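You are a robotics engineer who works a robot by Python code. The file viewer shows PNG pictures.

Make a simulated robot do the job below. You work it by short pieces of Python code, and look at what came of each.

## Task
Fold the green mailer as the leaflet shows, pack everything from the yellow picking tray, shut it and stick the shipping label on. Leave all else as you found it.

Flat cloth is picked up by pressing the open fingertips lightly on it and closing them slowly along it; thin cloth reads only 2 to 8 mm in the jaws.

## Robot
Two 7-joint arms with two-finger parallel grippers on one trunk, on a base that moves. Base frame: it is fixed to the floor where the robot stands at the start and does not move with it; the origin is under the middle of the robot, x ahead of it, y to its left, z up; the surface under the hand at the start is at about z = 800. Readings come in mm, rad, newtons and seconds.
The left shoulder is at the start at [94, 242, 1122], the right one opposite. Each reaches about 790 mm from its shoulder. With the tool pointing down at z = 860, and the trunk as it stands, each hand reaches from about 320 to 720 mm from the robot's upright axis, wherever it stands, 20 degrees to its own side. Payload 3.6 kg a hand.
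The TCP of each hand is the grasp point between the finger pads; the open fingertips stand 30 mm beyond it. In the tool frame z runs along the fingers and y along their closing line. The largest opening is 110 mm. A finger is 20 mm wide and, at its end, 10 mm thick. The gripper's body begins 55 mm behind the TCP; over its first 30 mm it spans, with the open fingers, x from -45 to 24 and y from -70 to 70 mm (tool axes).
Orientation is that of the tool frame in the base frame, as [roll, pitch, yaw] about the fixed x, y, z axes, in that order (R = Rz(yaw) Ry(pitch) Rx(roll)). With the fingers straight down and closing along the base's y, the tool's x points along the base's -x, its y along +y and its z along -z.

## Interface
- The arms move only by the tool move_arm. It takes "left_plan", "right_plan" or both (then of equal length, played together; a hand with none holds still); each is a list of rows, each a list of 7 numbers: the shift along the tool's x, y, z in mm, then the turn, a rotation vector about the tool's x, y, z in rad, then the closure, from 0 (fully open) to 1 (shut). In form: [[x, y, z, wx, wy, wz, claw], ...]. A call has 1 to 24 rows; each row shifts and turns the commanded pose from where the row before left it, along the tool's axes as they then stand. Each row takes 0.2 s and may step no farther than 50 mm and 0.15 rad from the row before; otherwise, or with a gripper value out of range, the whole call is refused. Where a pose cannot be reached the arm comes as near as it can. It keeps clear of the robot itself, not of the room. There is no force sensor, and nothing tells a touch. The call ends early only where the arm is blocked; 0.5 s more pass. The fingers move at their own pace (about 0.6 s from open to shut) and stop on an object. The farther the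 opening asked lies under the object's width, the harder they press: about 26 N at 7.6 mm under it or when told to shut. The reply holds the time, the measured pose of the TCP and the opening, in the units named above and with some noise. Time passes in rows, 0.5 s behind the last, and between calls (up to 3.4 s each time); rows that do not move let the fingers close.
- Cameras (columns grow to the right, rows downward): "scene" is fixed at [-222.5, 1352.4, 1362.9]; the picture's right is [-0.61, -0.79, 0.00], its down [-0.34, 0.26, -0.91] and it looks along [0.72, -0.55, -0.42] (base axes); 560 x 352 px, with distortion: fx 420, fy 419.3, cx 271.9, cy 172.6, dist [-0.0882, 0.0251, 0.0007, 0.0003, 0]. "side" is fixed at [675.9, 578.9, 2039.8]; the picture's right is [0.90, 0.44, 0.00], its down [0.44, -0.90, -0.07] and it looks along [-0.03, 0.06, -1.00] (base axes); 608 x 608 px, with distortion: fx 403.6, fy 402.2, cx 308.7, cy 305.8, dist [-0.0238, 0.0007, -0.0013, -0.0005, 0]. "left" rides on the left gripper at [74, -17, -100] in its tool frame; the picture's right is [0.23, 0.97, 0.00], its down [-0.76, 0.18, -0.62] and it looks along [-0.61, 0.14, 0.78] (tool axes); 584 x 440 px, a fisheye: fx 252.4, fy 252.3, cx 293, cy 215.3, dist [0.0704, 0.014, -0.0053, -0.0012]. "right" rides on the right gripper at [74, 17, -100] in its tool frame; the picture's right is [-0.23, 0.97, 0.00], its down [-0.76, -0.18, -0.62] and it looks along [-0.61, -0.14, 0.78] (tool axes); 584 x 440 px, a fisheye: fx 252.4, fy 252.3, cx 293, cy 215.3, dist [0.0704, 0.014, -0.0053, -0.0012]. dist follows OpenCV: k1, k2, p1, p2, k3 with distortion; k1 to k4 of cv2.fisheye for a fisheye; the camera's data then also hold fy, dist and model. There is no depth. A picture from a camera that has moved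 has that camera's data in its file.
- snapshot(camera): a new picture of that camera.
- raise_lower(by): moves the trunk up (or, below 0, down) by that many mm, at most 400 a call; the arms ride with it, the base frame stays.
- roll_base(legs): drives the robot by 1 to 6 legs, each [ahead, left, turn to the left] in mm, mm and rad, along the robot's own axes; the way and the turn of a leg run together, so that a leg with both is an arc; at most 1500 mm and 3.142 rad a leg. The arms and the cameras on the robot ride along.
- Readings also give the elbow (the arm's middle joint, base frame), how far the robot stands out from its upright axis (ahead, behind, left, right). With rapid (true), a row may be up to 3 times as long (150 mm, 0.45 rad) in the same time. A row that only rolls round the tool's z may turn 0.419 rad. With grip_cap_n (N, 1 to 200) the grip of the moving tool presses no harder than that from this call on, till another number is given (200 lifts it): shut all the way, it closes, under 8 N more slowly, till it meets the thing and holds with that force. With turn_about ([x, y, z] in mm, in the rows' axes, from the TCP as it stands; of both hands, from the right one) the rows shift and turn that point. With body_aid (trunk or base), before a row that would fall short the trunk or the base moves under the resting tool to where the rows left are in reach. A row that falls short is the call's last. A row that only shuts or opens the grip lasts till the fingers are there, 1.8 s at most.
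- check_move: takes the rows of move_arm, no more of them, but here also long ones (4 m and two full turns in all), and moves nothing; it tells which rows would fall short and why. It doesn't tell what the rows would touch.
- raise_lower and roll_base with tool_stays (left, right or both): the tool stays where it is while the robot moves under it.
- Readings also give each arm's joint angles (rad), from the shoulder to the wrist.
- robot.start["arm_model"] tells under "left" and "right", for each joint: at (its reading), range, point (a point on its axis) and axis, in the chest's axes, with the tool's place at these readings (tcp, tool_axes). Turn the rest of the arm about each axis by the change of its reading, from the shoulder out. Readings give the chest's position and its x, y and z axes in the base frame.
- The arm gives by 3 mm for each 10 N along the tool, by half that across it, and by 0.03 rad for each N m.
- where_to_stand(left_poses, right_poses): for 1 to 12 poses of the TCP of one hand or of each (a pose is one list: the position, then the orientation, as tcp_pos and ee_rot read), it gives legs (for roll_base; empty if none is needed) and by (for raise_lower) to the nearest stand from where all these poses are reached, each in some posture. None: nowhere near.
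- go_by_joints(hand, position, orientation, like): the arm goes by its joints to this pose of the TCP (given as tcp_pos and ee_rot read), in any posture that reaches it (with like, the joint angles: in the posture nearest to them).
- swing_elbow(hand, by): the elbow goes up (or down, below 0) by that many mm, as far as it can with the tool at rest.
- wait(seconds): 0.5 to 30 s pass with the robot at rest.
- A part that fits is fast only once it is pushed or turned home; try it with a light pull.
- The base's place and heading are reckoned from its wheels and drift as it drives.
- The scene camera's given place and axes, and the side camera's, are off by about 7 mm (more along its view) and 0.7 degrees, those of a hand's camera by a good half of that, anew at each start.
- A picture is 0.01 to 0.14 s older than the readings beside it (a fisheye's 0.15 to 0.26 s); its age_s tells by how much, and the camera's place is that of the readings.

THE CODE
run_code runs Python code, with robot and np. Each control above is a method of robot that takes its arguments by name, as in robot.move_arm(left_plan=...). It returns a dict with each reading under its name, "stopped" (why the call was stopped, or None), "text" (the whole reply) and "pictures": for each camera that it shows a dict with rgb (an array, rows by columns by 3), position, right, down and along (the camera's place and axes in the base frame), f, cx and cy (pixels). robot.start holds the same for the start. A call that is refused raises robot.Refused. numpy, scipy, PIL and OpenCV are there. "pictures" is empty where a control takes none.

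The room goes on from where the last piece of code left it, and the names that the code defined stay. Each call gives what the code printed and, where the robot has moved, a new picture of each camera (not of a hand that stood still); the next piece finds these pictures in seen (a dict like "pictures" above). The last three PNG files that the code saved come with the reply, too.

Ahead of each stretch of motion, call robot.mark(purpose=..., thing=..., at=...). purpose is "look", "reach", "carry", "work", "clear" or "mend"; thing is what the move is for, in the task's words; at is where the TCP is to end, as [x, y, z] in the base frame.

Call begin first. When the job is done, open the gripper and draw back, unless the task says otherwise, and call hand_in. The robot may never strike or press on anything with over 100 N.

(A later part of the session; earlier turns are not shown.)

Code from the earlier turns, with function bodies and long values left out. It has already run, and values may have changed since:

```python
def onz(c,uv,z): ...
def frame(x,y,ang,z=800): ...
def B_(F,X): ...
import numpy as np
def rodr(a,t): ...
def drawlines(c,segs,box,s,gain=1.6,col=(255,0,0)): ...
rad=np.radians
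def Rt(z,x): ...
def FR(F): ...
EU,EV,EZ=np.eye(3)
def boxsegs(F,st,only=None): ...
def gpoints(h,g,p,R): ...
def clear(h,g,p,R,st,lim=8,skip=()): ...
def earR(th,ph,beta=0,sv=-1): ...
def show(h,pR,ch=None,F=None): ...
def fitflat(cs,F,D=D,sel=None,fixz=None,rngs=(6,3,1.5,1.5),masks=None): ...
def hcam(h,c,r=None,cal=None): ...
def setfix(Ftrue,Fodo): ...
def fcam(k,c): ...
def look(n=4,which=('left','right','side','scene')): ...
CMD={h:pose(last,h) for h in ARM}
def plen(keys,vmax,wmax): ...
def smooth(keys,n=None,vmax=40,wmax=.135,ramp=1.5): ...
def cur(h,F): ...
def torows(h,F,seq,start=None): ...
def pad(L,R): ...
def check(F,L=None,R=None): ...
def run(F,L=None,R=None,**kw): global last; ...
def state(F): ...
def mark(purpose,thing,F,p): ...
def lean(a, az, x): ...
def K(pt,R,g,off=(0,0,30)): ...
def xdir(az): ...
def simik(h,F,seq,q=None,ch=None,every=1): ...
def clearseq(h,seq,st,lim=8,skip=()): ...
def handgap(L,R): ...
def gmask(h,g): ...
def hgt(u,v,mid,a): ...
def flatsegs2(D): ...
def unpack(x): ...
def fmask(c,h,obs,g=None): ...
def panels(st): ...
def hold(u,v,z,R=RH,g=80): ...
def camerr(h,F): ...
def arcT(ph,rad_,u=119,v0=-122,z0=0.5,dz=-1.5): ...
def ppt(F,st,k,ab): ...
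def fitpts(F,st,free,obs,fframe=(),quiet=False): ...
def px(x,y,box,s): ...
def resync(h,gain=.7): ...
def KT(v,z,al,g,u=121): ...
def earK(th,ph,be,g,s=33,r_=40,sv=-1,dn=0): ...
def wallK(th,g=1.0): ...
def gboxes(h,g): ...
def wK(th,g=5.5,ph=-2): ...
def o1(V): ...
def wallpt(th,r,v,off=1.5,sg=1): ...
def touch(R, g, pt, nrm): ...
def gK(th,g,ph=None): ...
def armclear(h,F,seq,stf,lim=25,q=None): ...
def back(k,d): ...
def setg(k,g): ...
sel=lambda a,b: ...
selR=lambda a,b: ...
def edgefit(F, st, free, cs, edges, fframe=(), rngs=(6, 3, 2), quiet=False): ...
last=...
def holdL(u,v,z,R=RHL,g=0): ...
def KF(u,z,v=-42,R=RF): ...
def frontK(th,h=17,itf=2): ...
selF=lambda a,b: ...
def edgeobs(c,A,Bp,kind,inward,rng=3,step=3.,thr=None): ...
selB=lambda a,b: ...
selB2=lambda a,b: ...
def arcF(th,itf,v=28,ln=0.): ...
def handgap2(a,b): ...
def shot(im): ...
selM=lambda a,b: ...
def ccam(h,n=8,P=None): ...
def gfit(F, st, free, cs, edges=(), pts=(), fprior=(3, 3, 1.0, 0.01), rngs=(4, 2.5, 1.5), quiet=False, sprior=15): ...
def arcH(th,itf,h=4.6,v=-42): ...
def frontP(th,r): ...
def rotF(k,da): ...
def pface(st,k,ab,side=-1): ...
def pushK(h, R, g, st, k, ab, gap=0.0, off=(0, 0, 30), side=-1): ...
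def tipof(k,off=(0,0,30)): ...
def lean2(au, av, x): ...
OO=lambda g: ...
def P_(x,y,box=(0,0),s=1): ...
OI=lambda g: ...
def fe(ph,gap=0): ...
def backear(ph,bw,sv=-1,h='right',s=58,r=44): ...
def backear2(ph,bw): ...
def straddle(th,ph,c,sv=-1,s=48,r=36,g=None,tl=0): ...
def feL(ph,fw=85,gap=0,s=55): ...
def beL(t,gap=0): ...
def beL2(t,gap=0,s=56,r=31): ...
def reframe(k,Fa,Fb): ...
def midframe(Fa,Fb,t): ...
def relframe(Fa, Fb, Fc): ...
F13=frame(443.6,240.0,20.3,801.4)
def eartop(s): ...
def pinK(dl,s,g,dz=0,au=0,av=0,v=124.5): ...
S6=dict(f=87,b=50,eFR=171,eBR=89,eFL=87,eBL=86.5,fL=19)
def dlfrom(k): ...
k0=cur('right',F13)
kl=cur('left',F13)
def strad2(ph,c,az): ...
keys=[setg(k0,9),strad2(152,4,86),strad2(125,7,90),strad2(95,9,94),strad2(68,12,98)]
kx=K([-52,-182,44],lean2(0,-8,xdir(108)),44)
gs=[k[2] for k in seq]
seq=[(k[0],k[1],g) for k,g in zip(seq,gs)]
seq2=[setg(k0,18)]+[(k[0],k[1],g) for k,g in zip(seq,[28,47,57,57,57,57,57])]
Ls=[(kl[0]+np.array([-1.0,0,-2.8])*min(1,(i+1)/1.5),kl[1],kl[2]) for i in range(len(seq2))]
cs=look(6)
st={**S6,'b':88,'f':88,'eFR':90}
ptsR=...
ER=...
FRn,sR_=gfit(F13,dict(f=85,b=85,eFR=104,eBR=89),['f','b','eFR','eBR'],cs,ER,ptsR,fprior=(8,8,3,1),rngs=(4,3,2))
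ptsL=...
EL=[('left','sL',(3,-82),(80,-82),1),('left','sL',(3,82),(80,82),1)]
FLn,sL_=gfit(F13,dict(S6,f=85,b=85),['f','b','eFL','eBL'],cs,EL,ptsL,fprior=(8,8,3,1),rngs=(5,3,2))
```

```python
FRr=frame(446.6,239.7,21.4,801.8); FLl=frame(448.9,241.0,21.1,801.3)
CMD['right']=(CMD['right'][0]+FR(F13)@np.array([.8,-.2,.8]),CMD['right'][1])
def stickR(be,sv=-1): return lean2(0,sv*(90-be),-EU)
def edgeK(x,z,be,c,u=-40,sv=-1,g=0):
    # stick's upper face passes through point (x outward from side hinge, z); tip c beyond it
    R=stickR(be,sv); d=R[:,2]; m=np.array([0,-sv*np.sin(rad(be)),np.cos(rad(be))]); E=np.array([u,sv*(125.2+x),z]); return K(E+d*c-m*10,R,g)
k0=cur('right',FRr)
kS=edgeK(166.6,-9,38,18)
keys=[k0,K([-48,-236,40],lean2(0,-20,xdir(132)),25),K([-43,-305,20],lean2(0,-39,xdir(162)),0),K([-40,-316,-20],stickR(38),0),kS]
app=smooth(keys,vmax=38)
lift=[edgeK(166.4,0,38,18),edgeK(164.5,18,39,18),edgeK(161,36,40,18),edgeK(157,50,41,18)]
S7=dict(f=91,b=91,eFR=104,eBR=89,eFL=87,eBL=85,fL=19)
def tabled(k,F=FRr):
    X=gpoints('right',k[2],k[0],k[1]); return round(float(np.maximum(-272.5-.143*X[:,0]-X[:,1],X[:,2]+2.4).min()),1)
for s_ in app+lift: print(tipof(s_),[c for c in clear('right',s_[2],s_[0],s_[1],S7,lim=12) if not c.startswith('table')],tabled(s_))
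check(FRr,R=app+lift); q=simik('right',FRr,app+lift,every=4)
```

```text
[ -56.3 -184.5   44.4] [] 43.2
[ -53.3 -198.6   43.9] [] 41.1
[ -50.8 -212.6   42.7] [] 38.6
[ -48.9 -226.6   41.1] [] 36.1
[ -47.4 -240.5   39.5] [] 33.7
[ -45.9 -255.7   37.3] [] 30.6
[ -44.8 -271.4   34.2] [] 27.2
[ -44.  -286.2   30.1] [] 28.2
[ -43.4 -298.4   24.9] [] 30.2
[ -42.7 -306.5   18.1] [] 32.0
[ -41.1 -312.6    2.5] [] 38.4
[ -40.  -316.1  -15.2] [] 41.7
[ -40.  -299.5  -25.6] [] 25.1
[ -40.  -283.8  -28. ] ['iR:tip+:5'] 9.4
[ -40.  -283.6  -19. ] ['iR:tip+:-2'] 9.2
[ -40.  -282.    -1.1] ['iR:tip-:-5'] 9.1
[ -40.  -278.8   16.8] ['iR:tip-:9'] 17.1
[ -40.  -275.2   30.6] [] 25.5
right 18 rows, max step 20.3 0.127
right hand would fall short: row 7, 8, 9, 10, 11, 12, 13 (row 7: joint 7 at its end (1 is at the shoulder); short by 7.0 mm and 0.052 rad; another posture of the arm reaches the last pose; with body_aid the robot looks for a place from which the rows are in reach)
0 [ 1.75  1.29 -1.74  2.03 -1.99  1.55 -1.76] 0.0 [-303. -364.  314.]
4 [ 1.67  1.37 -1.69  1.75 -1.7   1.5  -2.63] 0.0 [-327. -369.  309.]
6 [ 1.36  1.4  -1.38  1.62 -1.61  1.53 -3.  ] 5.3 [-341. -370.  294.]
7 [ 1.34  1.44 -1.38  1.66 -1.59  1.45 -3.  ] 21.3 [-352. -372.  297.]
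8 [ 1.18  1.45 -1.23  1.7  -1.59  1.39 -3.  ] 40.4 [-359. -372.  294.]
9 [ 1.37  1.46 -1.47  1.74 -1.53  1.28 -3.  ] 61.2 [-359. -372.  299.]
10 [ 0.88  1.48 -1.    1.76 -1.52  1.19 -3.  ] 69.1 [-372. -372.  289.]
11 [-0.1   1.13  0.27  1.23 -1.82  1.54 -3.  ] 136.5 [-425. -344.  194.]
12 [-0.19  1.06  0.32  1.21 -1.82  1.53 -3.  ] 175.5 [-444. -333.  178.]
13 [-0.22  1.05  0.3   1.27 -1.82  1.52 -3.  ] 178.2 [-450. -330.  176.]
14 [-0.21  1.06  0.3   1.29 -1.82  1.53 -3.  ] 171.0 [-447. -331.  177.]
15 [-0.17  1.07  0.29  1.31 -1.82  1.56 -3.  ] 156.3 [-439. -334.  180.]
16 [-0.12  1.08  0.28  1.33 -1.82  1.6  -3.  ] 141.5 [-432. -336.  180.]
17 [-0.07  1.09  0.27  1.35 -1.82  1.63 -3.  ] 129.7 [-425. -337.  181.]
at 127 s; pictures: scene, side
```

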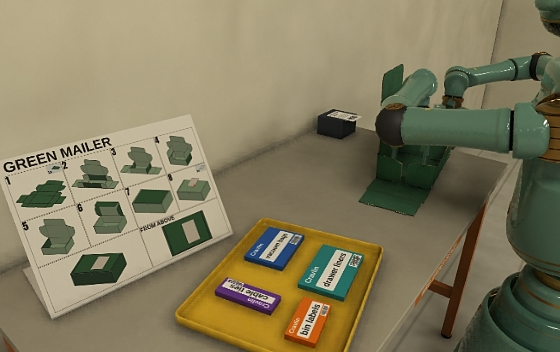

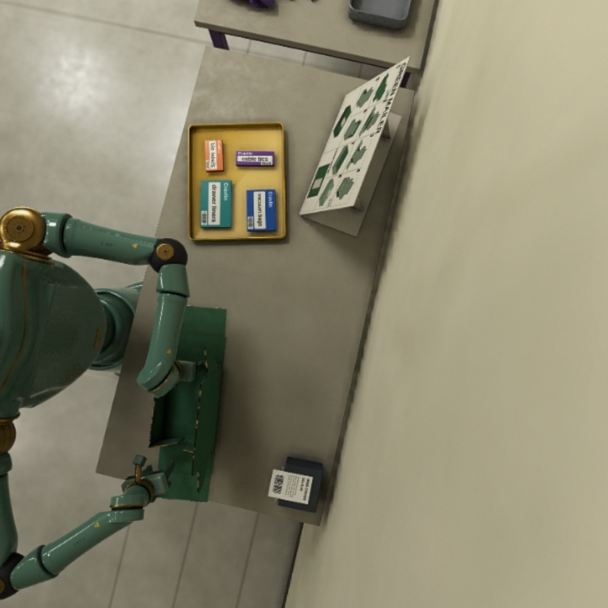

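```python
def stickR(be,az=90,sv=-1):
    # spin az about the tool's axis (90: camera inward/up, 180: camera toward the robot), then lean outward
    R0=Rt(-EZ,xdir(az)); return rodr(EU,rad(-sv*(90-be)))@R0
def edgeK(x,z,be,c,u=-40,sv=-1,g=0,az=90):
    R=stickR(be,az,sv); d=R[:,2]; m=np.array([0,-sv*np.sin(rad(be)),np.cos(rad(be))]); E=np.array([u,sv*(125.2+x),z]); return K(E+d*c-m*10,R,g)
print(stickR(38).round(2))
kS=edgeK(166.6,-9,38,18)
keys=[k0,K([-48,-240,40],stickR(68,103),25),K([-43,-305,20],stickR(50,95),0),K([-40,-316,-20],stickR(38),0),kS]
app=smooth(keys,vmax=38)
lift=[edgeK(166.4,0,38,18),edgeK(164.5,18,39,18),edgeK(161,36,40,18),edgeK(157,50,41,18)]
for s_ in app+lift: print(tipof(s_),[c for c in clear('right',s_[2],s_[0],s_[1],S7,lim=12) if not c.startswith('table')],tabled(s_))
def sideK(al,ro,l,be,az,u,g=0,h='right',st=None):
    S='R' if h=='right' else 'L'; st={**(st or S7),'s'+S:al,'a'+S:ro/2,'i'+S:ro/2}
    return pushK(h,stickR(be,az,-1 if h=='right' else 1),g,st,'i'+S,(l,u)),st
TS=[(25,22,68,41,90,-38),(40,22,58,46,96,-32),(55,22,48,55,108,-24),(72,22,44,67,124,-15),(90,22,43,79,142,-8),(91,45,44,87,160,-4),(91,72,46,90,180,-2)]
KS=[sideK(*t) for t in TS]
for t,(k,st) in zip(TS,KS): print(t[:2],tipof(k),clear('right',0,k[0],k[1],st,lim=15),min(handgap2(cur('left',FRr),k).values()))
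rest=smooth([lift[-1]]+[k for k,_ in KS],vmax=30)
q=simik('right',FRr,app+lift+rest,every=4); check(FRr,R=app+lift); check(FRr,R=app+lift+rest)
```

```text
[[ 0.    1.    0.  ]
 [ 0.62 -0.    0.79]
 [ 0.79 -0.   -0.62]]
[ -55.5 -190.3   44.2] [] 43.1
[ -50.6 -220.    42.2] [] 39.7
[ -47.4 -247.    39.1] [] 35.8
[ -45.6 -274.7   33.7] [] 29.9
[ -43.9 -297.6   25.5] [] 33.1
[ -42.1 -309.5   11.4] [] 33.9
[ -40.3 -315.9  -14.2] [] 41.1
[ -40.  -299.6  -26.2] [] 25.2
[ -40.  -283.8  -28. ] ['iR:tip+:5'] 9.4
[ -40.  -283.6  -19. ] ['iR:tip+:-2'] 9.2
[ -40.  -282.    -1.1] ['iR:tip+:-5'] 9.1
[ -40.  -278.8   16.8] ['iR:tip+:9'] 17.1
[ -40.  -275.2   30.6] [] 25.5
(25, 22) [ -38.  -258.9   79.8] ['iR:tip+:0'] 334
(40, 22) [ -32.  -229.   102.7] ['iR:tip+:0'] 287
(55, 22) [ -24.  -197.5  116. ] ['iR:tip+:0'] 227
(72, 22) [ -15.  -159.9  128. ] ['iR:tip+:0'] 162
(90, 22) [  -8.  -117.   130.8] ['iR:tip+:0'] 111
(91, 45) [ -4.  -94.9 123. ] ['iR:tip+:0'] 78
(91, 72) [ -2.  -76.8 102.9] ['iR:tip+:0'] 63
0 [ 1.75  1.3  -1.74  2.   -1.96  1.54 -1.75] 0.0 [-306. -365.  313.]
4 [ 1.55  1.31 -1.68  1.29 -1.39  1.66 -2.49] 0.0 [-310. -364.  294.]
8 [ 1.27  1.11 -1.57  0.9  -1.2   1.84 -2.75] 0.0 [-269. -342.  241.]
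12 [ 1.34  1.25 -1.47  1.17 -1.3   1.8  -2.52] 0.0 [-300. -359.  271.]
16 [ 1.47  1.33 -1.38  1.5  -1.4   1.75 -2.26] 0.0 [-319. -366.  296.]
20 [ 1.61  1.25 -1.37  1.79 -1.72  1.74 -2.21] 0.0 [-291. -360.  307.]
24 [ 1.79  1.05 -1.5   1.94 -1.98  1.83 -2.3 ] 0.0 [-232. -336.  326.]
28 [ 1.93  0.89 -1.72  1.97 -2.04  1.79 -2.58] 0.0 [-192. -308.  351.]
30 [ 1.97  0.85 -1.81  1.97 -2.02  1.73 -2.68] 0.0 [-183. -300.  359.]
right 13 rows, max step 33.7 0.123
every row is in reach
right 31 rows, max step 33.7 0.126
every row is in reach
at 127 s; pictures: scene, side
```

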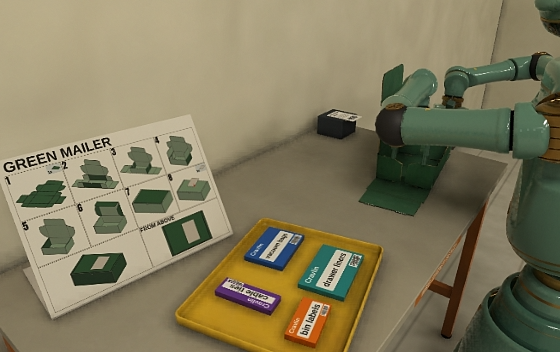

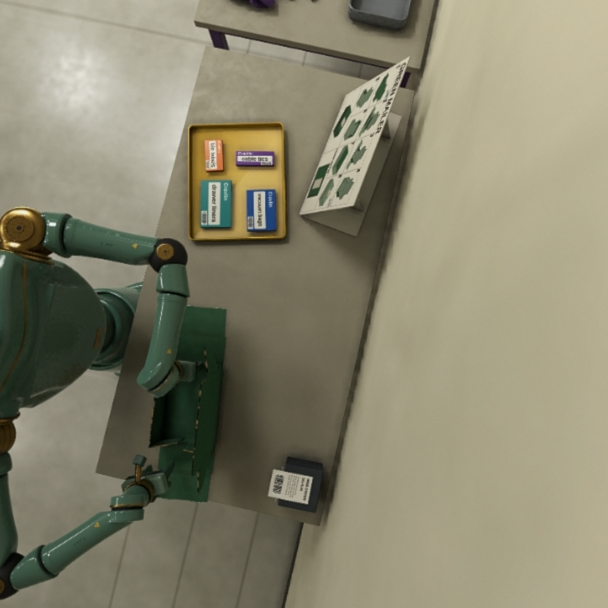

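```python
kl=cur('left',FLl); print(tipof(kl,(0,kl[2]/2,30)),tipof(kl,(0,-kl[2]/2,30)))
Ls=[(kl[0]+np.array([0,0,-7.5])*f,kl[1],g) for f,g in ((.3,78),(.6,73),(.85,68),(1,68))]
mark('reach','right side wall of the green mailer',FRr,app[-1][0]); run(FRr,L=[reframe(k,FLl,FRr) for k in Ls],R=app)
if not last['stopped']:
    mark('work','right side wall of the green mailer',FRr,lift[-1][0]); run(FRr,R=lift)
cs=look(6)
st={**S7,'sR':12,'aR':6,'iR':6}
shot(drawlines(cs['left'],boxsegs(FLl,st),(0,0,584,330),3,2.0))
shot(drawlines(cs['right'],boxsegs(FRr,st),(0,0,584,330),3,2.0))
print(camerr('left',FLl).round(1))
```

```text
[ 30.8 125.   74.9] [-47.2 126.1  76.6]
left tip [ -4.3 125.8  76.4] err [0.6 0.1 8.6] [-0.3 -0.1  0.1] gap 66.5 q [ 1.57  0.13 -1.42  1.65  2.18 -2.22  0.8 ] elb [-20. 397. 263.]
right tip [ -40.9 -283.5  -28.3] err [-0.8  0.3 -0.3] [ 0.  -0.1  0.4] gap 0.1 q [ 1.35  1.11 -1.71  0.9  -1.12  1.81 -2.77] elb [-266. -343.  248.]
t 128.7 chest [32.8, 272.7, 1127.2]
left tip [ -4.3 126.2  76.3] err [0.6 0.4 8.5] [-0.3 -0.1  0.1] gap 66.5 q [ 1.58  0.13 -1.42  1.65  2.19 -2.22  0.8 ] elb [-20. 396. 264.]
right tip [ -40.4 -276.7   28.8] err [-0.4 -1.5 -1.8] [-0.1 -0.1  0.2] gap 0.1 q [ 1.54  1.25 -1.75  1.17 -1.18  1.75 -2.55] elb [-293. -359.  286.]
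t 129.9 chest [32.3, 273.4, 1127.0]
[0.1 1.  5.7]
at 130 s; pictures: scene, right, left, side, p160.png, p161.png
```

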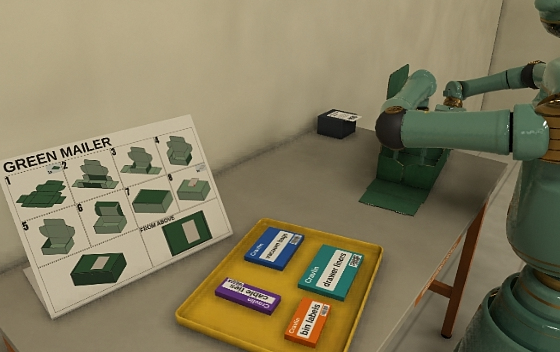

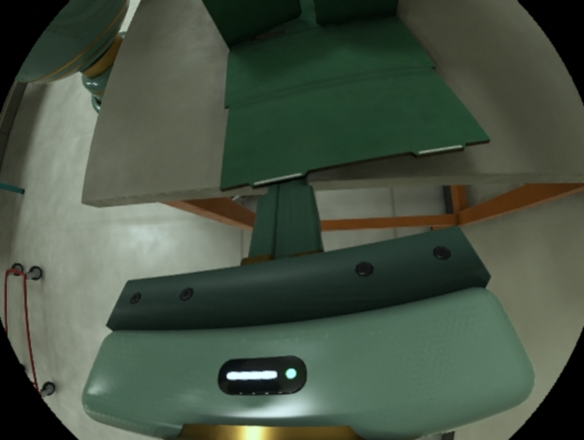

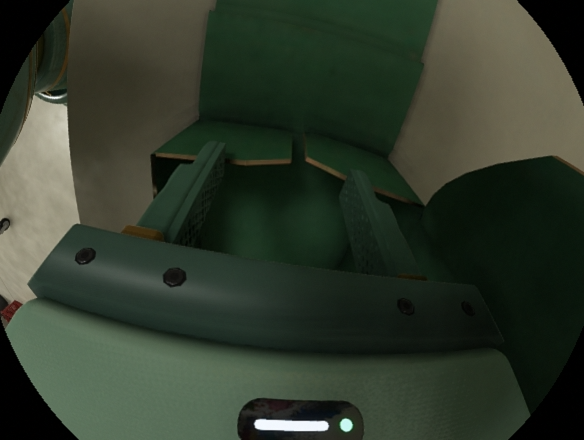

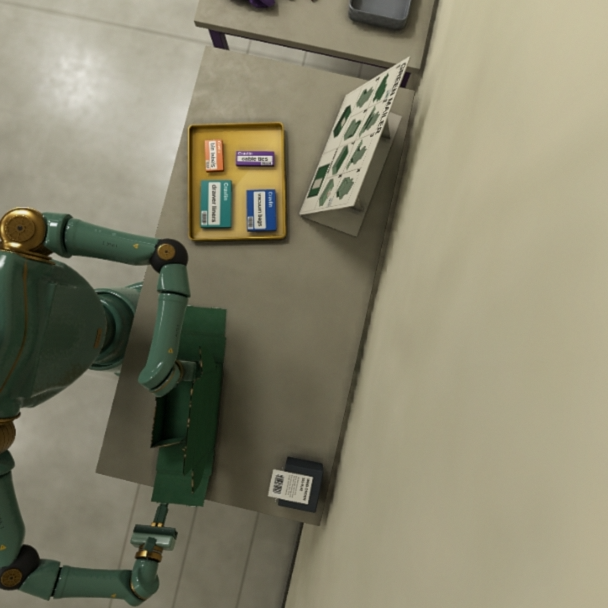

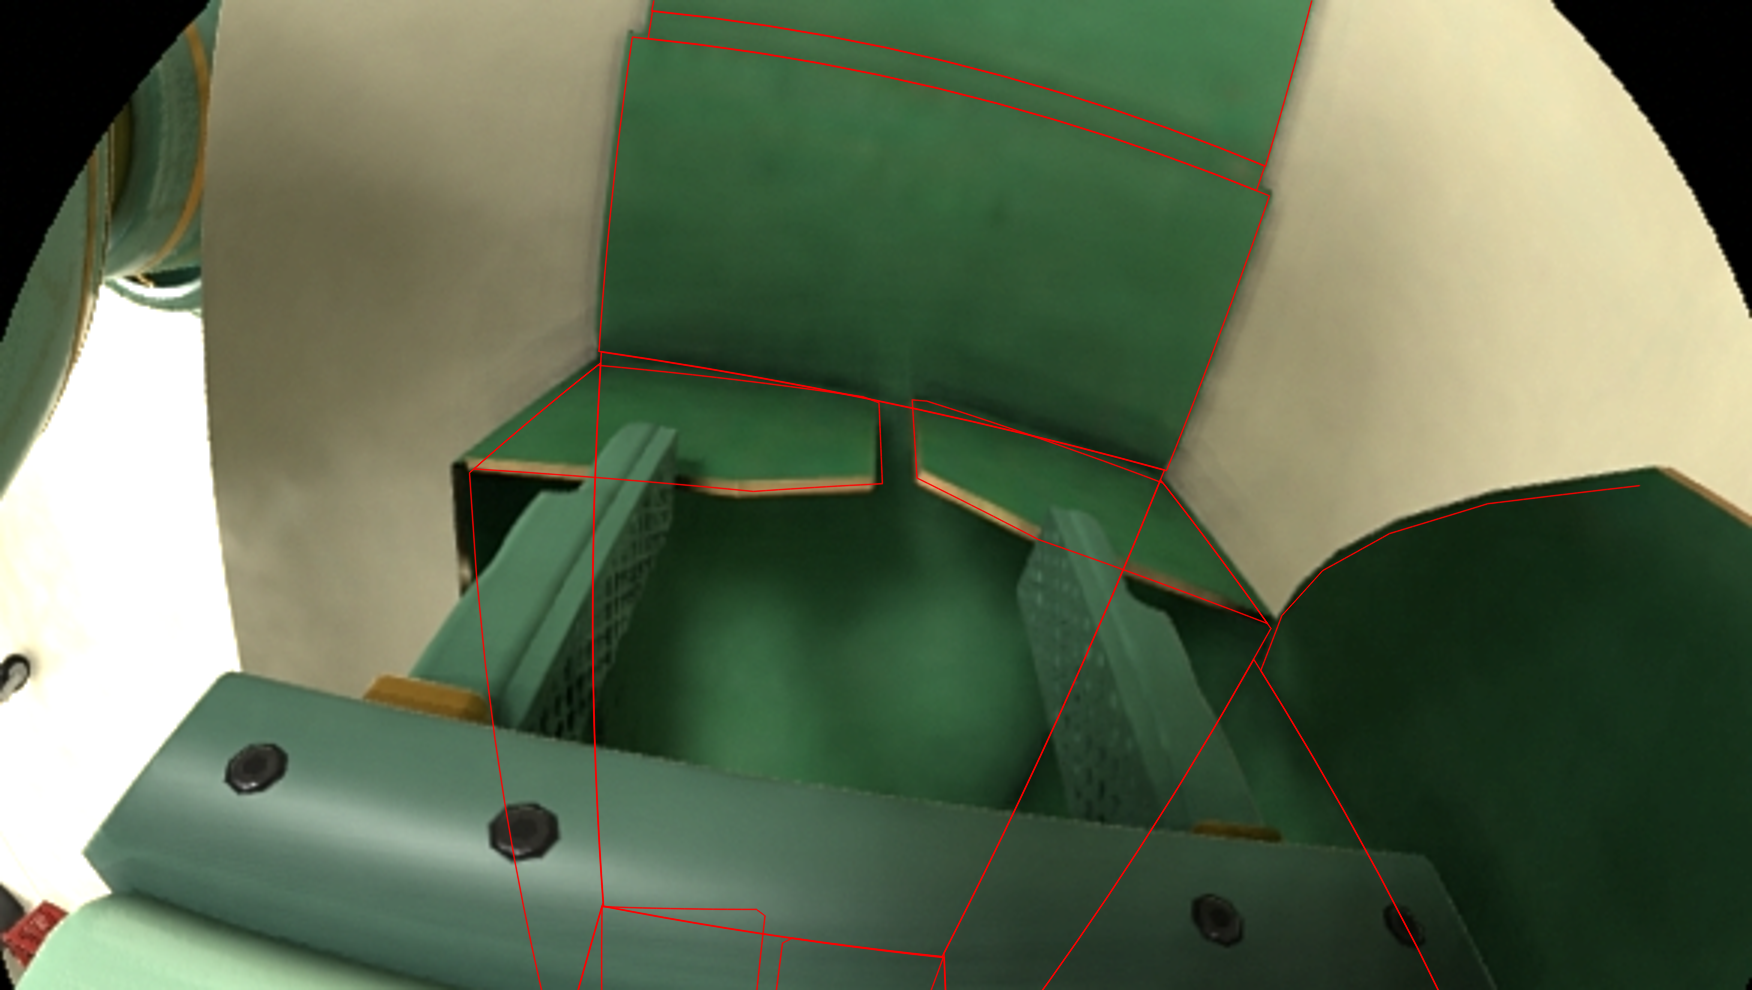

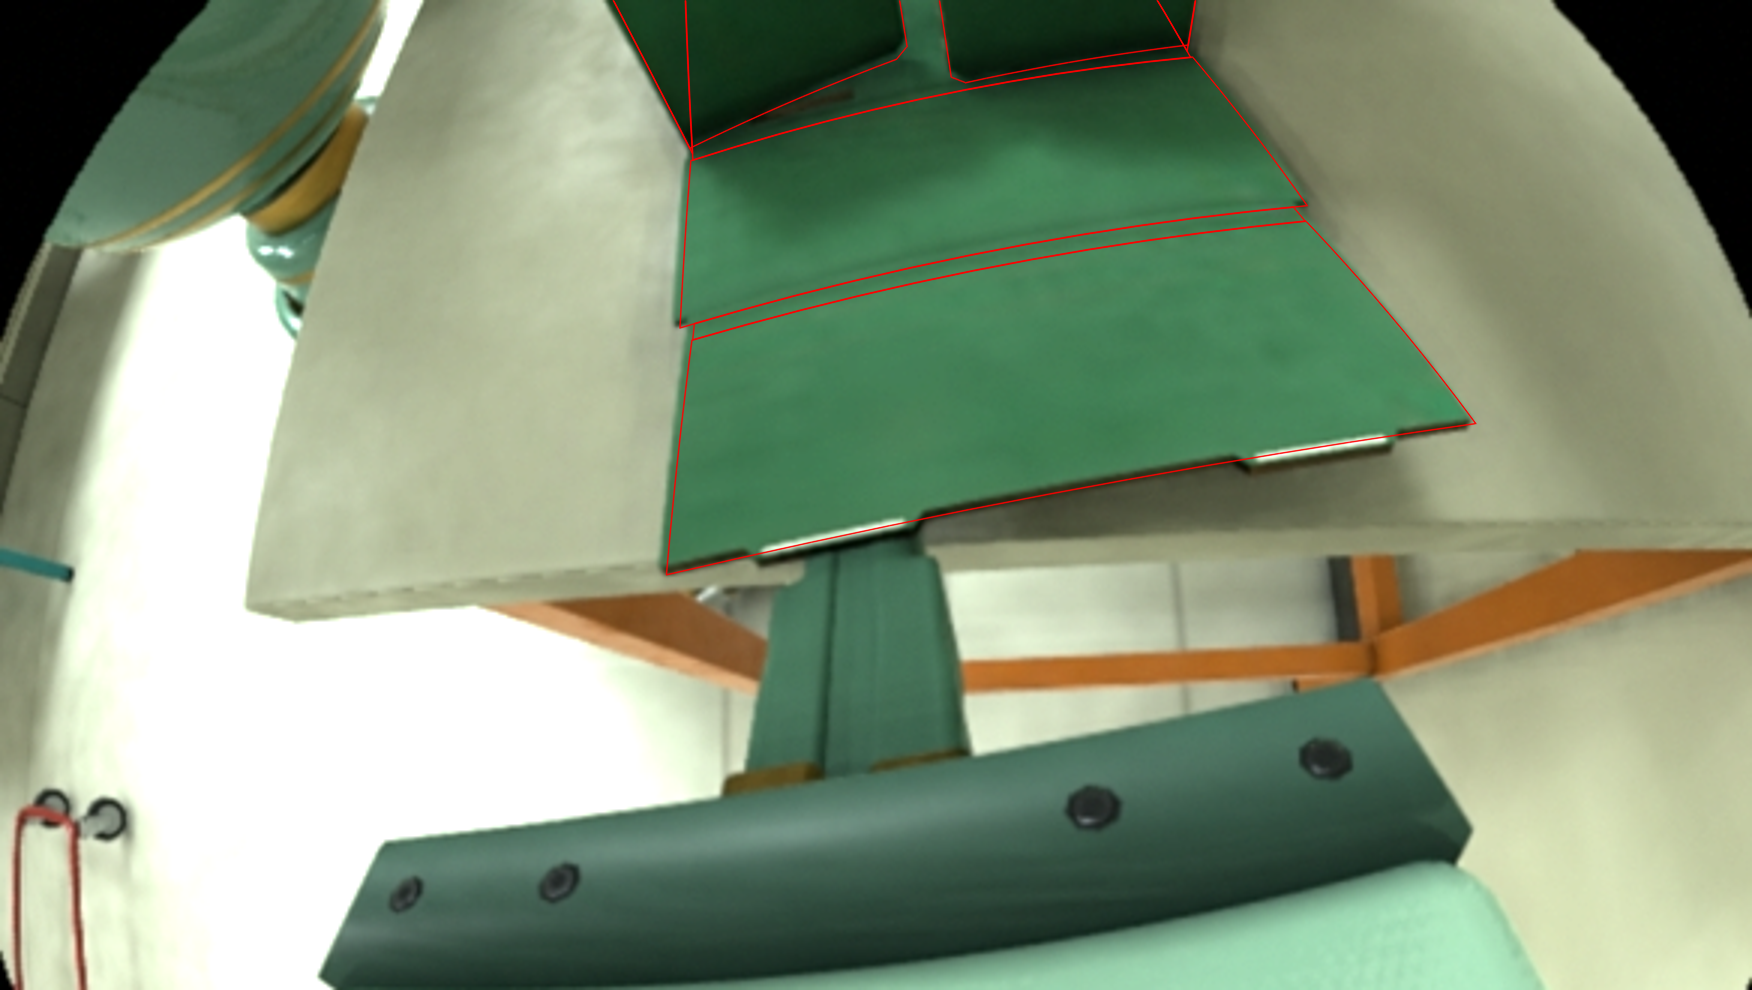

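```python
S7=dict(f=89,b=90,eFR=104,eBR=89,eFL=87,eBL=86,fL=19)
TS=[(25,22,70,42,90,-38),(40,22,59,47,96,-32),(55,22,49,56,108,-24),(72,22,45,67,124,-15),(90,24,44,79,142,-8)]
KS=[sideK(*t) for t in TS]
seq=smooth([cur('right',FRr)]+[k for k,_ in KS],vmax=30); check(FRr,R=seq)
mark('work','right side wall of the green mailer',FRr,seq[-1][0]); run(FRr,R=seq)
cs=look(6); st=KS[-1][1]
shot(drawlines(cs['right'],boxsegs(FRr,st),(0,0,584,440),2.5,2.0))
shot(drawlines(cs['side'],boxsegs(FRr,st),(110,330,270,520),5,1.8))
```

```text
right 12 rows, max step 29.9 0.132
every row is in reach
left tip [ -4.3 125.5  76.2] err [ 0.6 -0.3  8.4] [-0.2 -0.1  0.2] gap 66.4 q [ 1.57  0.13 -1.42  1.65  2.18 -2.21  0.8 ] elb [-22. 397. 262.]
right tip [  -8.6 -114.3  128.7] err [-0.5 -0.5 -2.1] [-0.   0.2  0.3] gap 0.1 q [ 1.93  1.05 -1.69  1.94 -1.88  1.72 -2.25] elb [-235. -333.  349.]
t 132.7 chest [31.5, 272.5, 1127.2]
at 133 s; pictures: scene, right, side, p162.png, p163.png
```

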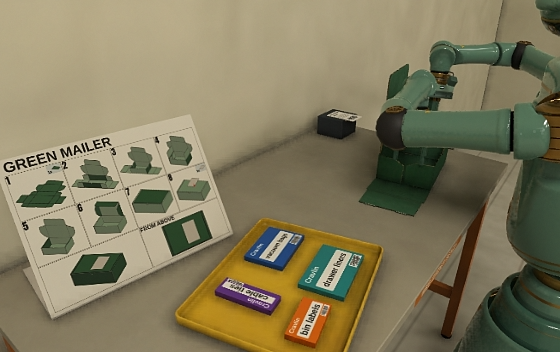

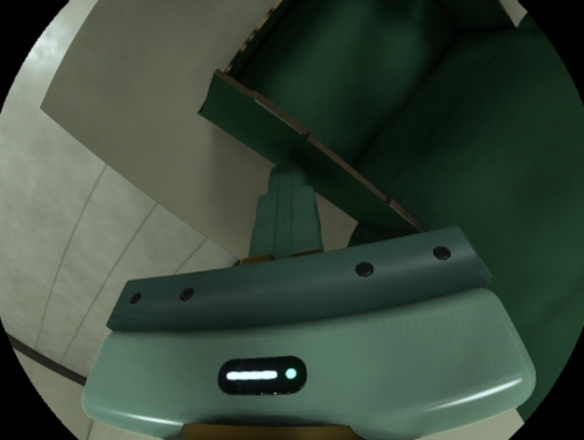

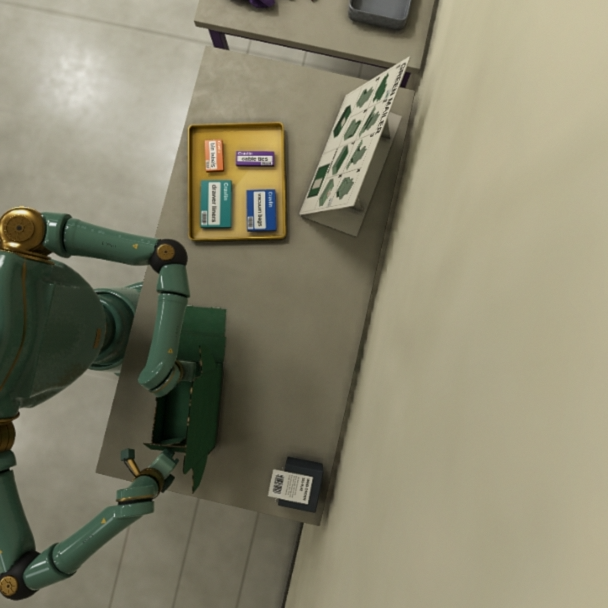

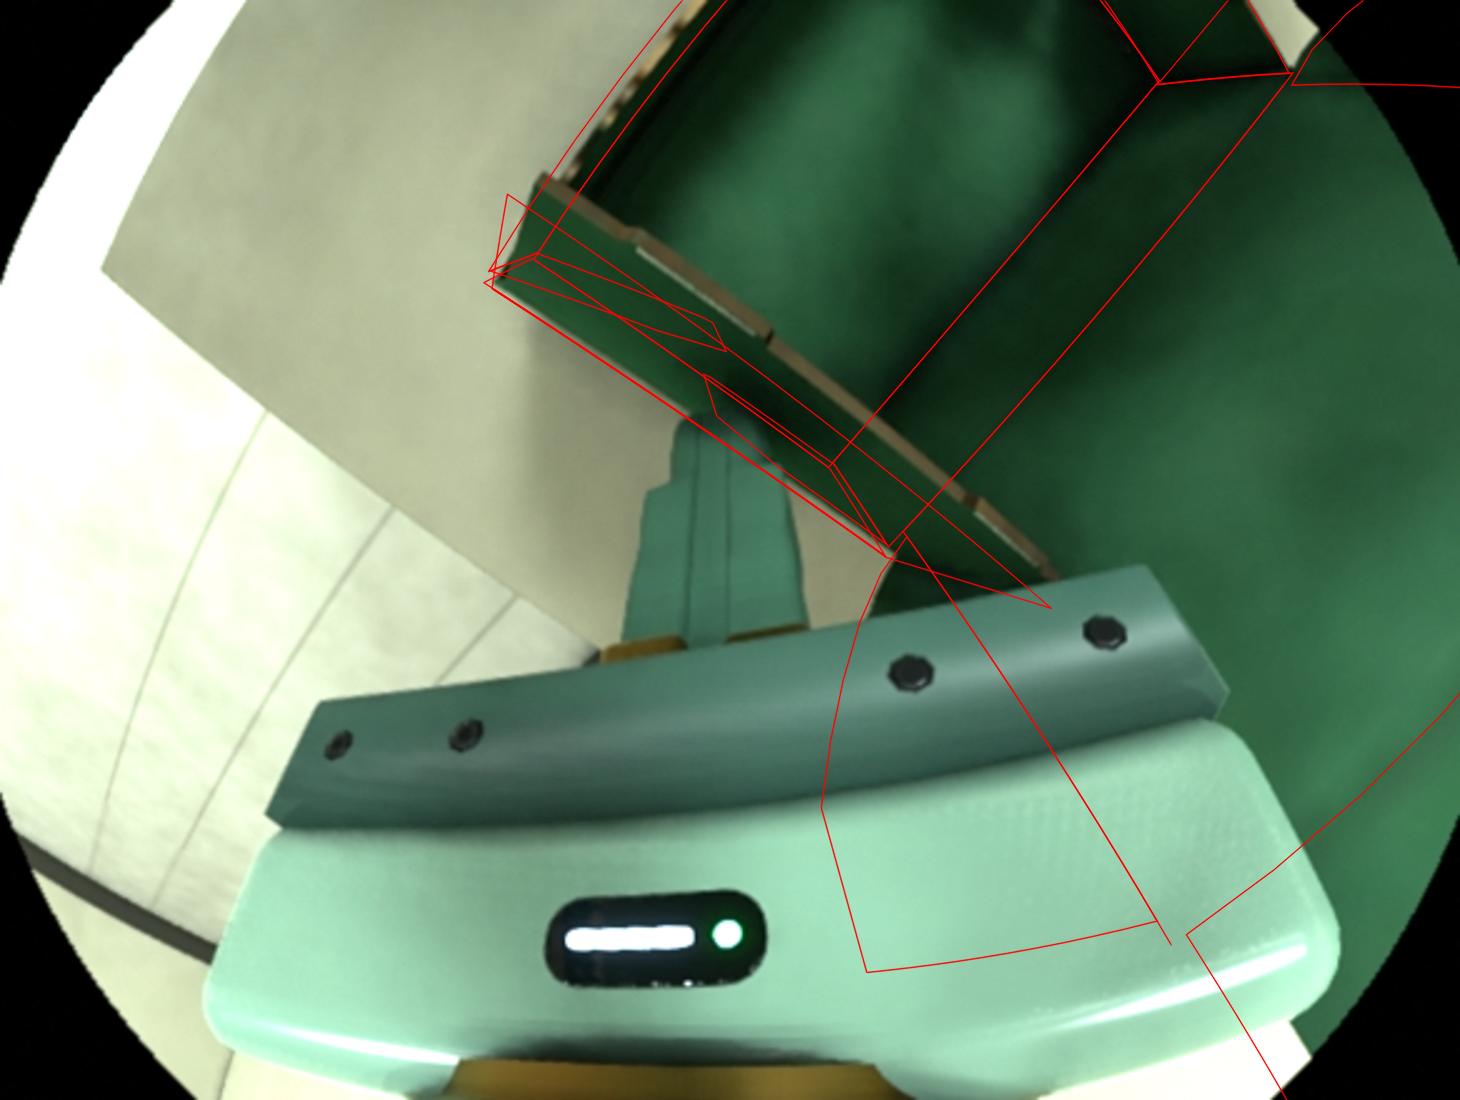

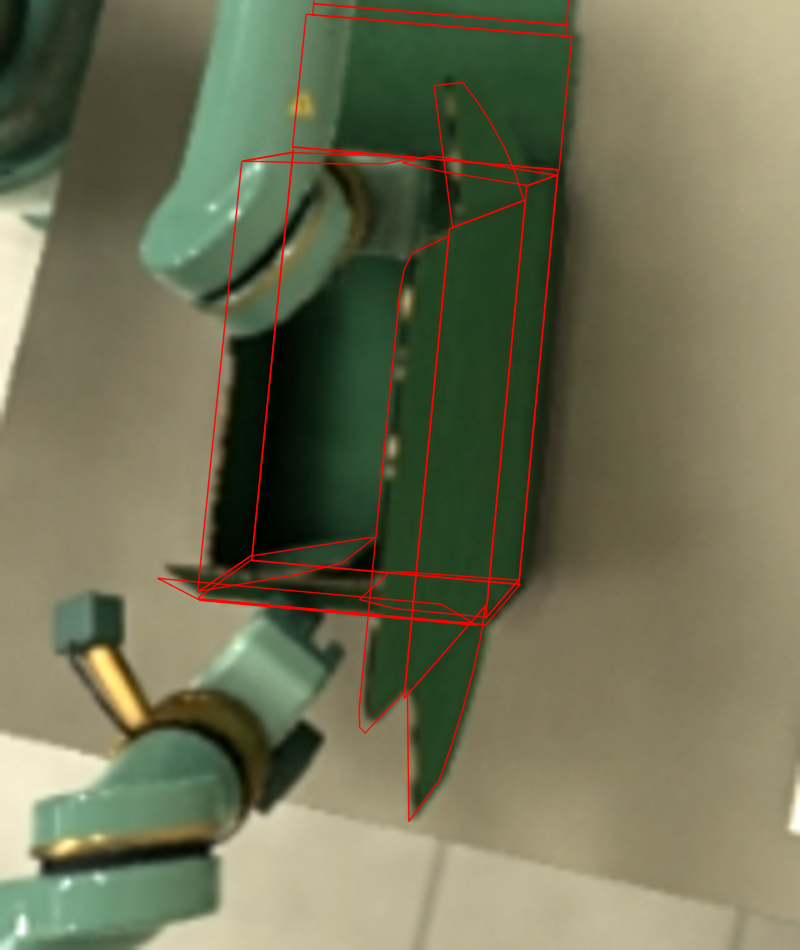

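```python
ptsR=[('right','iR',(78.3,-75.3),P_(541,177,s=2.5)),('right','sR',(81.5,-82),P_(494,283,s=2.5)),('right','b',(80.2,122),P_(1290,68,s=2.5)),('right','sR',(81.5,82),P_(896,556,s=2.5))]
ER=[('right','f',(80.2,-90),(80.2,-20),1),('right','sR',(81.5,-78),(81.5,-25),1),('right','iR',(78.3,-20),(78.3,20),1)]
Fq,sq=gfit(FRr,dict(st,aR=13,iR=13),['f','sR','aR','iR'],cs,ER,ptsR,fprior=(4,4,1,1),rngs=(4,3,2),sprior=2); print(Fq['o'],Fq['ang'])
print(camerr('right',FRr).round(1))
```

```text
{'f': 90.6, 'sR': 89.8, 'aR': 12.8, 'iR': 12.9} dF [ 1.9   2.61  0.47 -0.6 ] n [2, 7, 5] med 0.25 ptres [-3.   3.1  0.4 -0.1  2.4  0.6 -0.6 -1.3]
[447.42 242.82 801.2 ] 21.865904284197846
[ 0.6 -0.4 -2.2]
at 133 s; pictures: none, as the robot has not moved
```

```python
FRr2=frame(447.3,242.4,21.7,802.2)
def rollK(ro,l,c,az=180,u=0,g=None,h='right',be=90,al=90.5):
    S='R' if h=='right' else 'L'; sv=-1 if h=='right' else 1
    st={**(S7 if h=='right' else S8),'s'+S:al,'a'+S:ro/2,'i'+S:ro/2}; R=stickR(be,az,sv); OFF=OI if h=='right' else OO
    if g is None:
        k=pushK(h,R,110,st,'i'+S,(l,u),off=OFF(110)); t=k[0]+R@np.array(OFF(110)); g=(125.2-sv*t[1])-5+1.25+c
    return pushK(h,R,g,st,'i'+S,(l,u),off=OFF(g)),st
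TR=[dict(ro=42,l=47,c=0,az=155,u=-2,g=10,be=85),dict(ro=60,l=51,c=0,az=168,u=0,g=30,be=89),dict(ro=78,l=54,c=0,az=180,g=54),dict(ro=93,l=55,c=13),dict(ro=112,l=56,c=11)]
KR=[rollK(**t) for t in TR]
for t,(k,st) in zip(TR,KR): print(t['ro'],tipof(k,OI(k[2])),tipof(k,OO(k[2])),round(k[2],1),clear('right',k[2],k[0],k[1],st,lim=14),min(handgap2(cur('left',FRr2),k).values()))
def lagg(seq,g0,w=.6):
    gs=[g0]+[k[2] for k in seq]; return [(k[0],k[1],w*gs[i]+(1-w)*gs[i+1]) for i,k in enumerate(seq)]+[seq[-1]]
seq=lagg(smooth([cur('right',FRr2)]+[k for k,_ in KR],n=10,vmax=18),0)
print([(tipof(k,OI(k[2]))[1:].round(0).tolist(),round(k[2])) for k in seq]); check(FRr2,R=seq)
```

```text
42 [ -2.  -94.2 125.1] [ -10.5 -112.3  123.5] 10 ['iR:tip+:0'] 88
60 [  0.  -78.1 114.1] [  -8.3 -117.2  113.4] 30 ['iR:tip+:0'] 75
78 [  0.  -67.5  98. ] [  -0.  -131.5   98. ] 54 ['aR:tip-:13', 'iR:tip+:0'] 82
93 [  0.  -64.5  83. ] [  -0.  -144.4   83. ] 69.9 ['sR:tip-:14', 'aR:tip-:14', 'iR:tip+:0'] 91
112 [  0.  -66.3  64.8] [  -0.  -142.5   64.8] 66.2 ['eBR:tip-:13', 'sR:tip-:12', 'aR:tip-:12', 'iR:tip+:0'] 99
[([-109.0, 131.0], 1), ([-102.0, 128.0], 3), ([-95.0, 125.0], 8), ([-88.0, 121.0], 14), ([-81.0, 115.0], 23), ([-76.0, 108.0], 34), ([-71.0, 98.0], 46), ([-70.0, 84.0], 60), ([-66.0, 70.0], 68), ([-66.0, 65.0], 67), ([-66.0, 65.0], 66)]
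right 11 rows, max step 14.7 0.11
every row is in reach
at 133 s; pictures: scene, side
```

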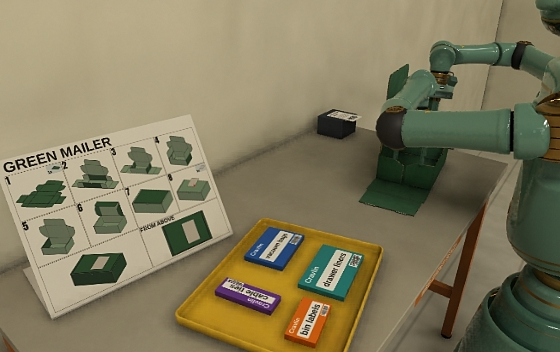

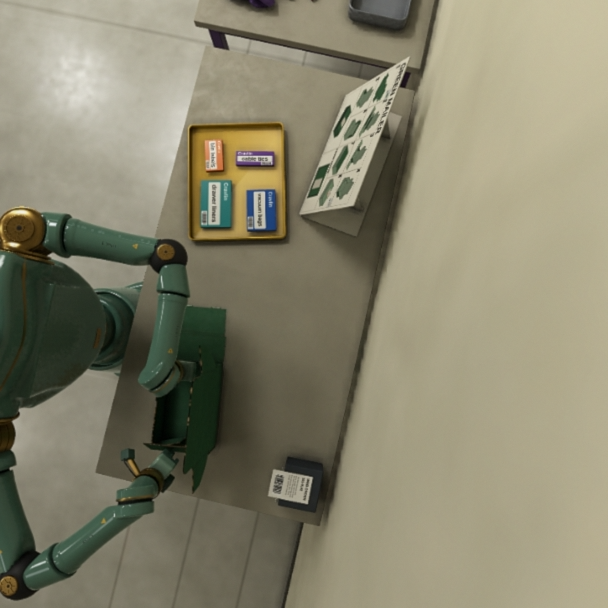

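```python
k87,st=rollK(87,55,13)
seq=lagg(smooth([cur('right',FRr2)]+[k for k,_ in KR[:3]]+[k87],n=8,vmax=18),0)
mark('work','right inner wall of the green mailer',FRr2,seq[-1][0]); run(FRr2,R=seq)
cs=look(6)
shot(drawlines(cs['right'],boxsegs(FRr2,st),(0,0,584,440),2.5,2.2))
```

```text
left tip [ -4.8 123.2  74.1] err [ 1.1 -0.2  6.7] [-0.4 -0.   0.2] gap 66.5 q [ 1.57  0.13 -1.42  1.65  2.17 -2.21  0.8 ] elb [-23. 396. 260.]
right tip [  -0.2 -104.7   89.2] err [-0.2 -0.2 -0. ] [0.4 0.  0.2] gap 69.6 q [ 1.96  0.91 -1.84  1.95 -2.03  1.69 -2.75] elb [-200. -312.  352.]
t 134.7 chest [31.6, 272.8, 1127.2]
at 135 s; pictures: scene, right, side, p164.png
```

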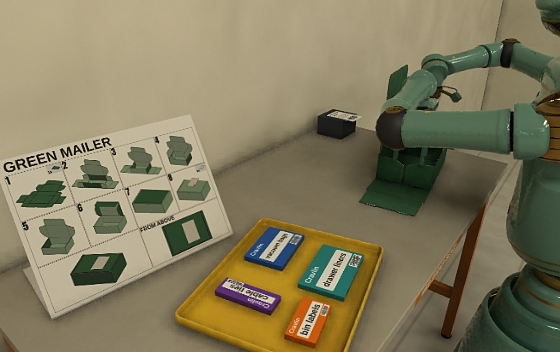

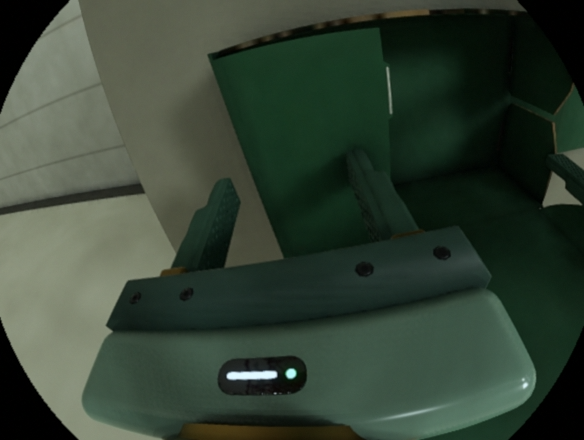

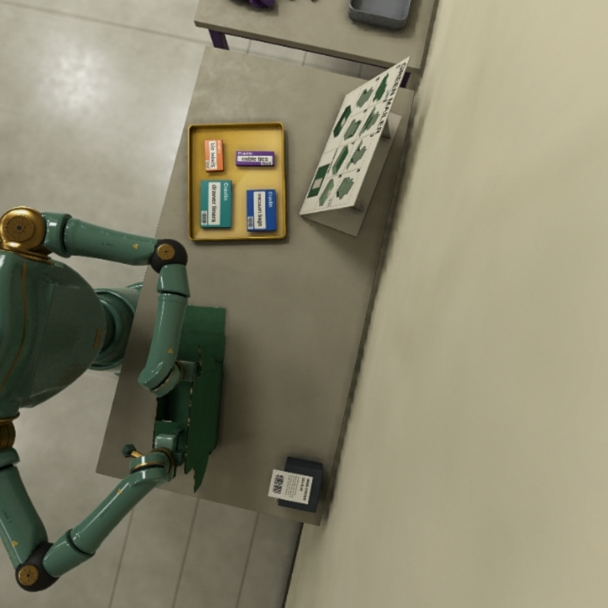

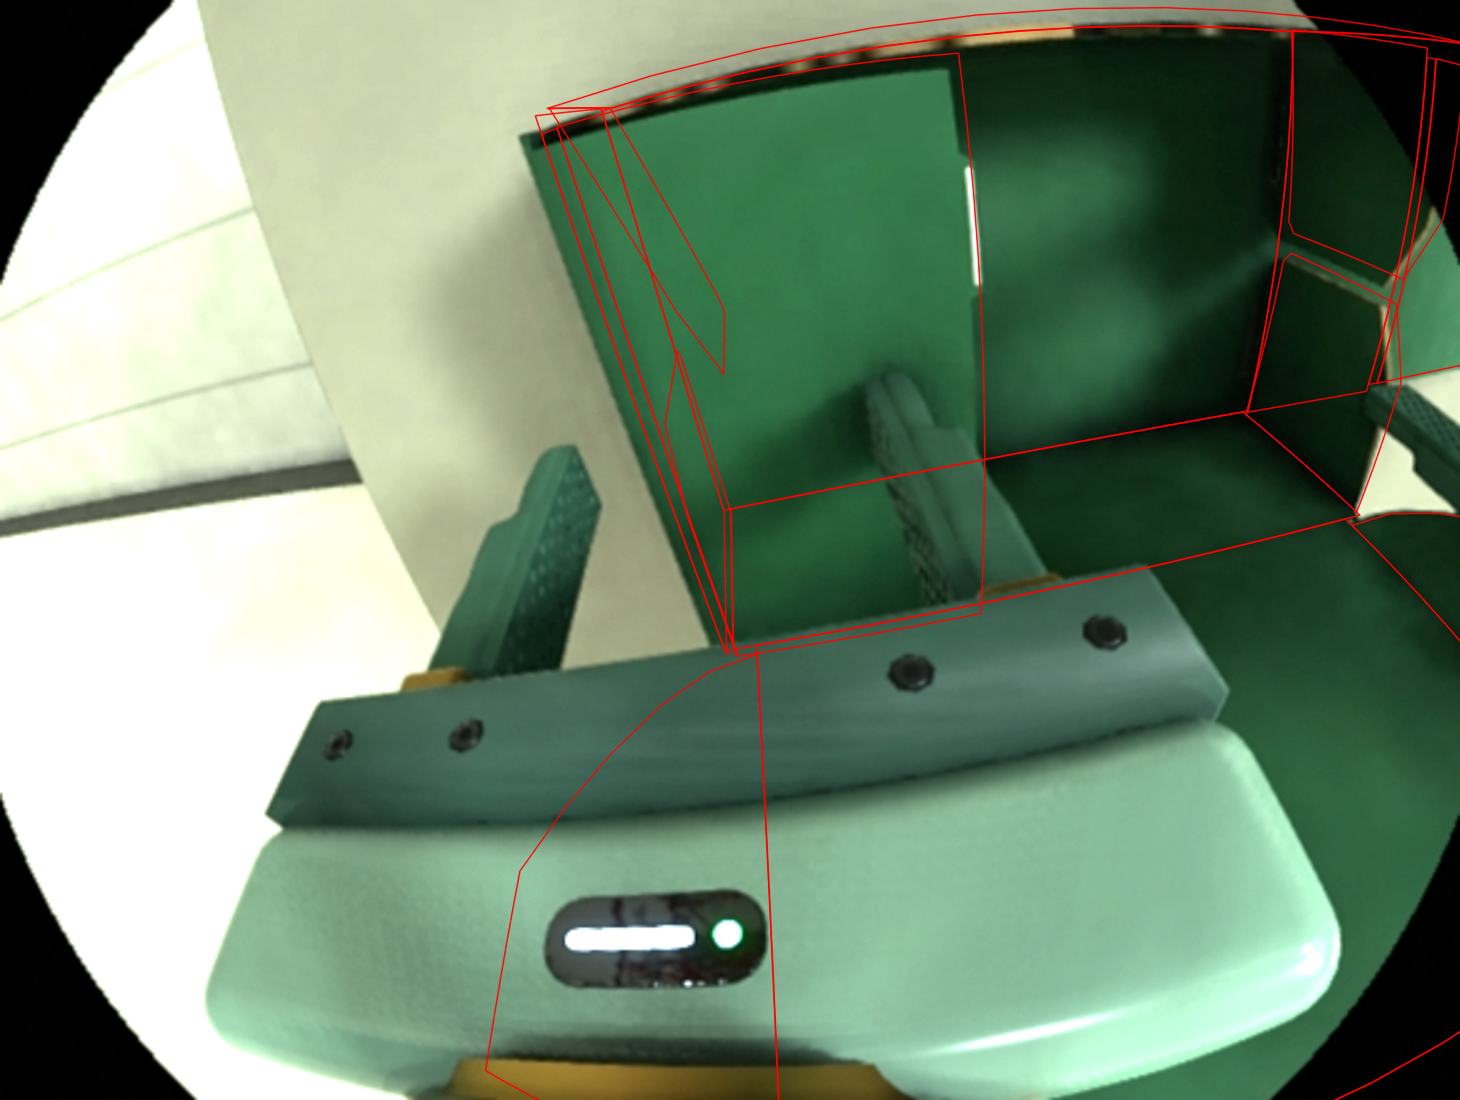

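```python
TR=[dict(ro=105,l=56,c=11),dict(ro=122,l=57,c=6),dict(ro=138,l=58,c=2),dict(ro=154,l=58,c=.5),dict(ro=166,l=58,c=0)]
KR=[rollK(**t) for t in TR]
for t,(k,st) in zip(TR,KR): print(t['ro'],tipof(k,OI(k[2])),tipof(k,OO(k[2])),round(k[2],1),clear('right',k[2],k[0],k[1],st,lim=3))
k0=cur('right',FRr2)
seq=lagg(smooth([k0]+[k for k,_ in KR],n=9,vmax=14),k0[2],.7)
print([(tipof(k)[1:].round(0).tolist(),round(k[2])) for k in seq])
mark('work','right inner wall of the green mailer',FRr2,seq[-1][0]); run(FRr2,R=seq)
cs=look(6)
shot(drawlines(cs['right'],boxsegs(FRr2,st),(0,0,584,440),2.5,2.2))
shot(drawlines(cs['right'],[],(150,0,450,240),5,2.6))
```

```text
105 [  0.  -64.6  71.4] [  -0.  -142.4   71.4] 67.8 ['iR:tip+:0']
122 [  0.  -68.6  55.9] [  -0.  -137.5   55.9] 58.8 ['iR:tip+:0']
138 [  0.  -46.   69.3] [  -0.  -103.3   69.3] 47.3 ['iR:tip-:-1']
154 [  0.  -52.6  48.8] [ -0.  -96.1  48.8] 33.6 ['eFR:tip-:1', 'iR:tip-:0']
166 [  0.  -67.8  33.6] [  -0.  -100.3   33.6] 22.5 ['eFR:tip-:-3', 'iR:tip-:0']
[([-104.0, 85.0], 69), ([-104.0, 71.0], 69), ([-103.0, 56.0], 65), ([-94.0, 60.0], 58), ([-78.0, 68.0], 53), ([-74.0, 65.0], 48), ([-74.0, 49.0], 40), ([-80.0, 37.0], 31), ([-84.0, 34.0], 24), ([-84.0, 34.0], 23)]
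left tip [ -6.4 124.9  71.9] err [-0.3  1.2  4.5] [-0.1  0.2  0.2] gap 67.5 q [ 1.57  0.13 -1.42  1.64  2.18 -2.21  0.8 ] elb [-23. 395. 262.]
right tip [ -0.2 -80.5  35.8] err [-0.1  3.4  2.2] [0.3 0.1 0.4] gap 23.9 q [ 1.83  0.83 -1.85  1.93 -2.09  1.58 -2.64] elb [-178. -298.  324.]
t 136.8 chest [30.8, 274.0, 1126.4]
at 137 s; pictures: scene, right, side, p165.png, p166.png
```

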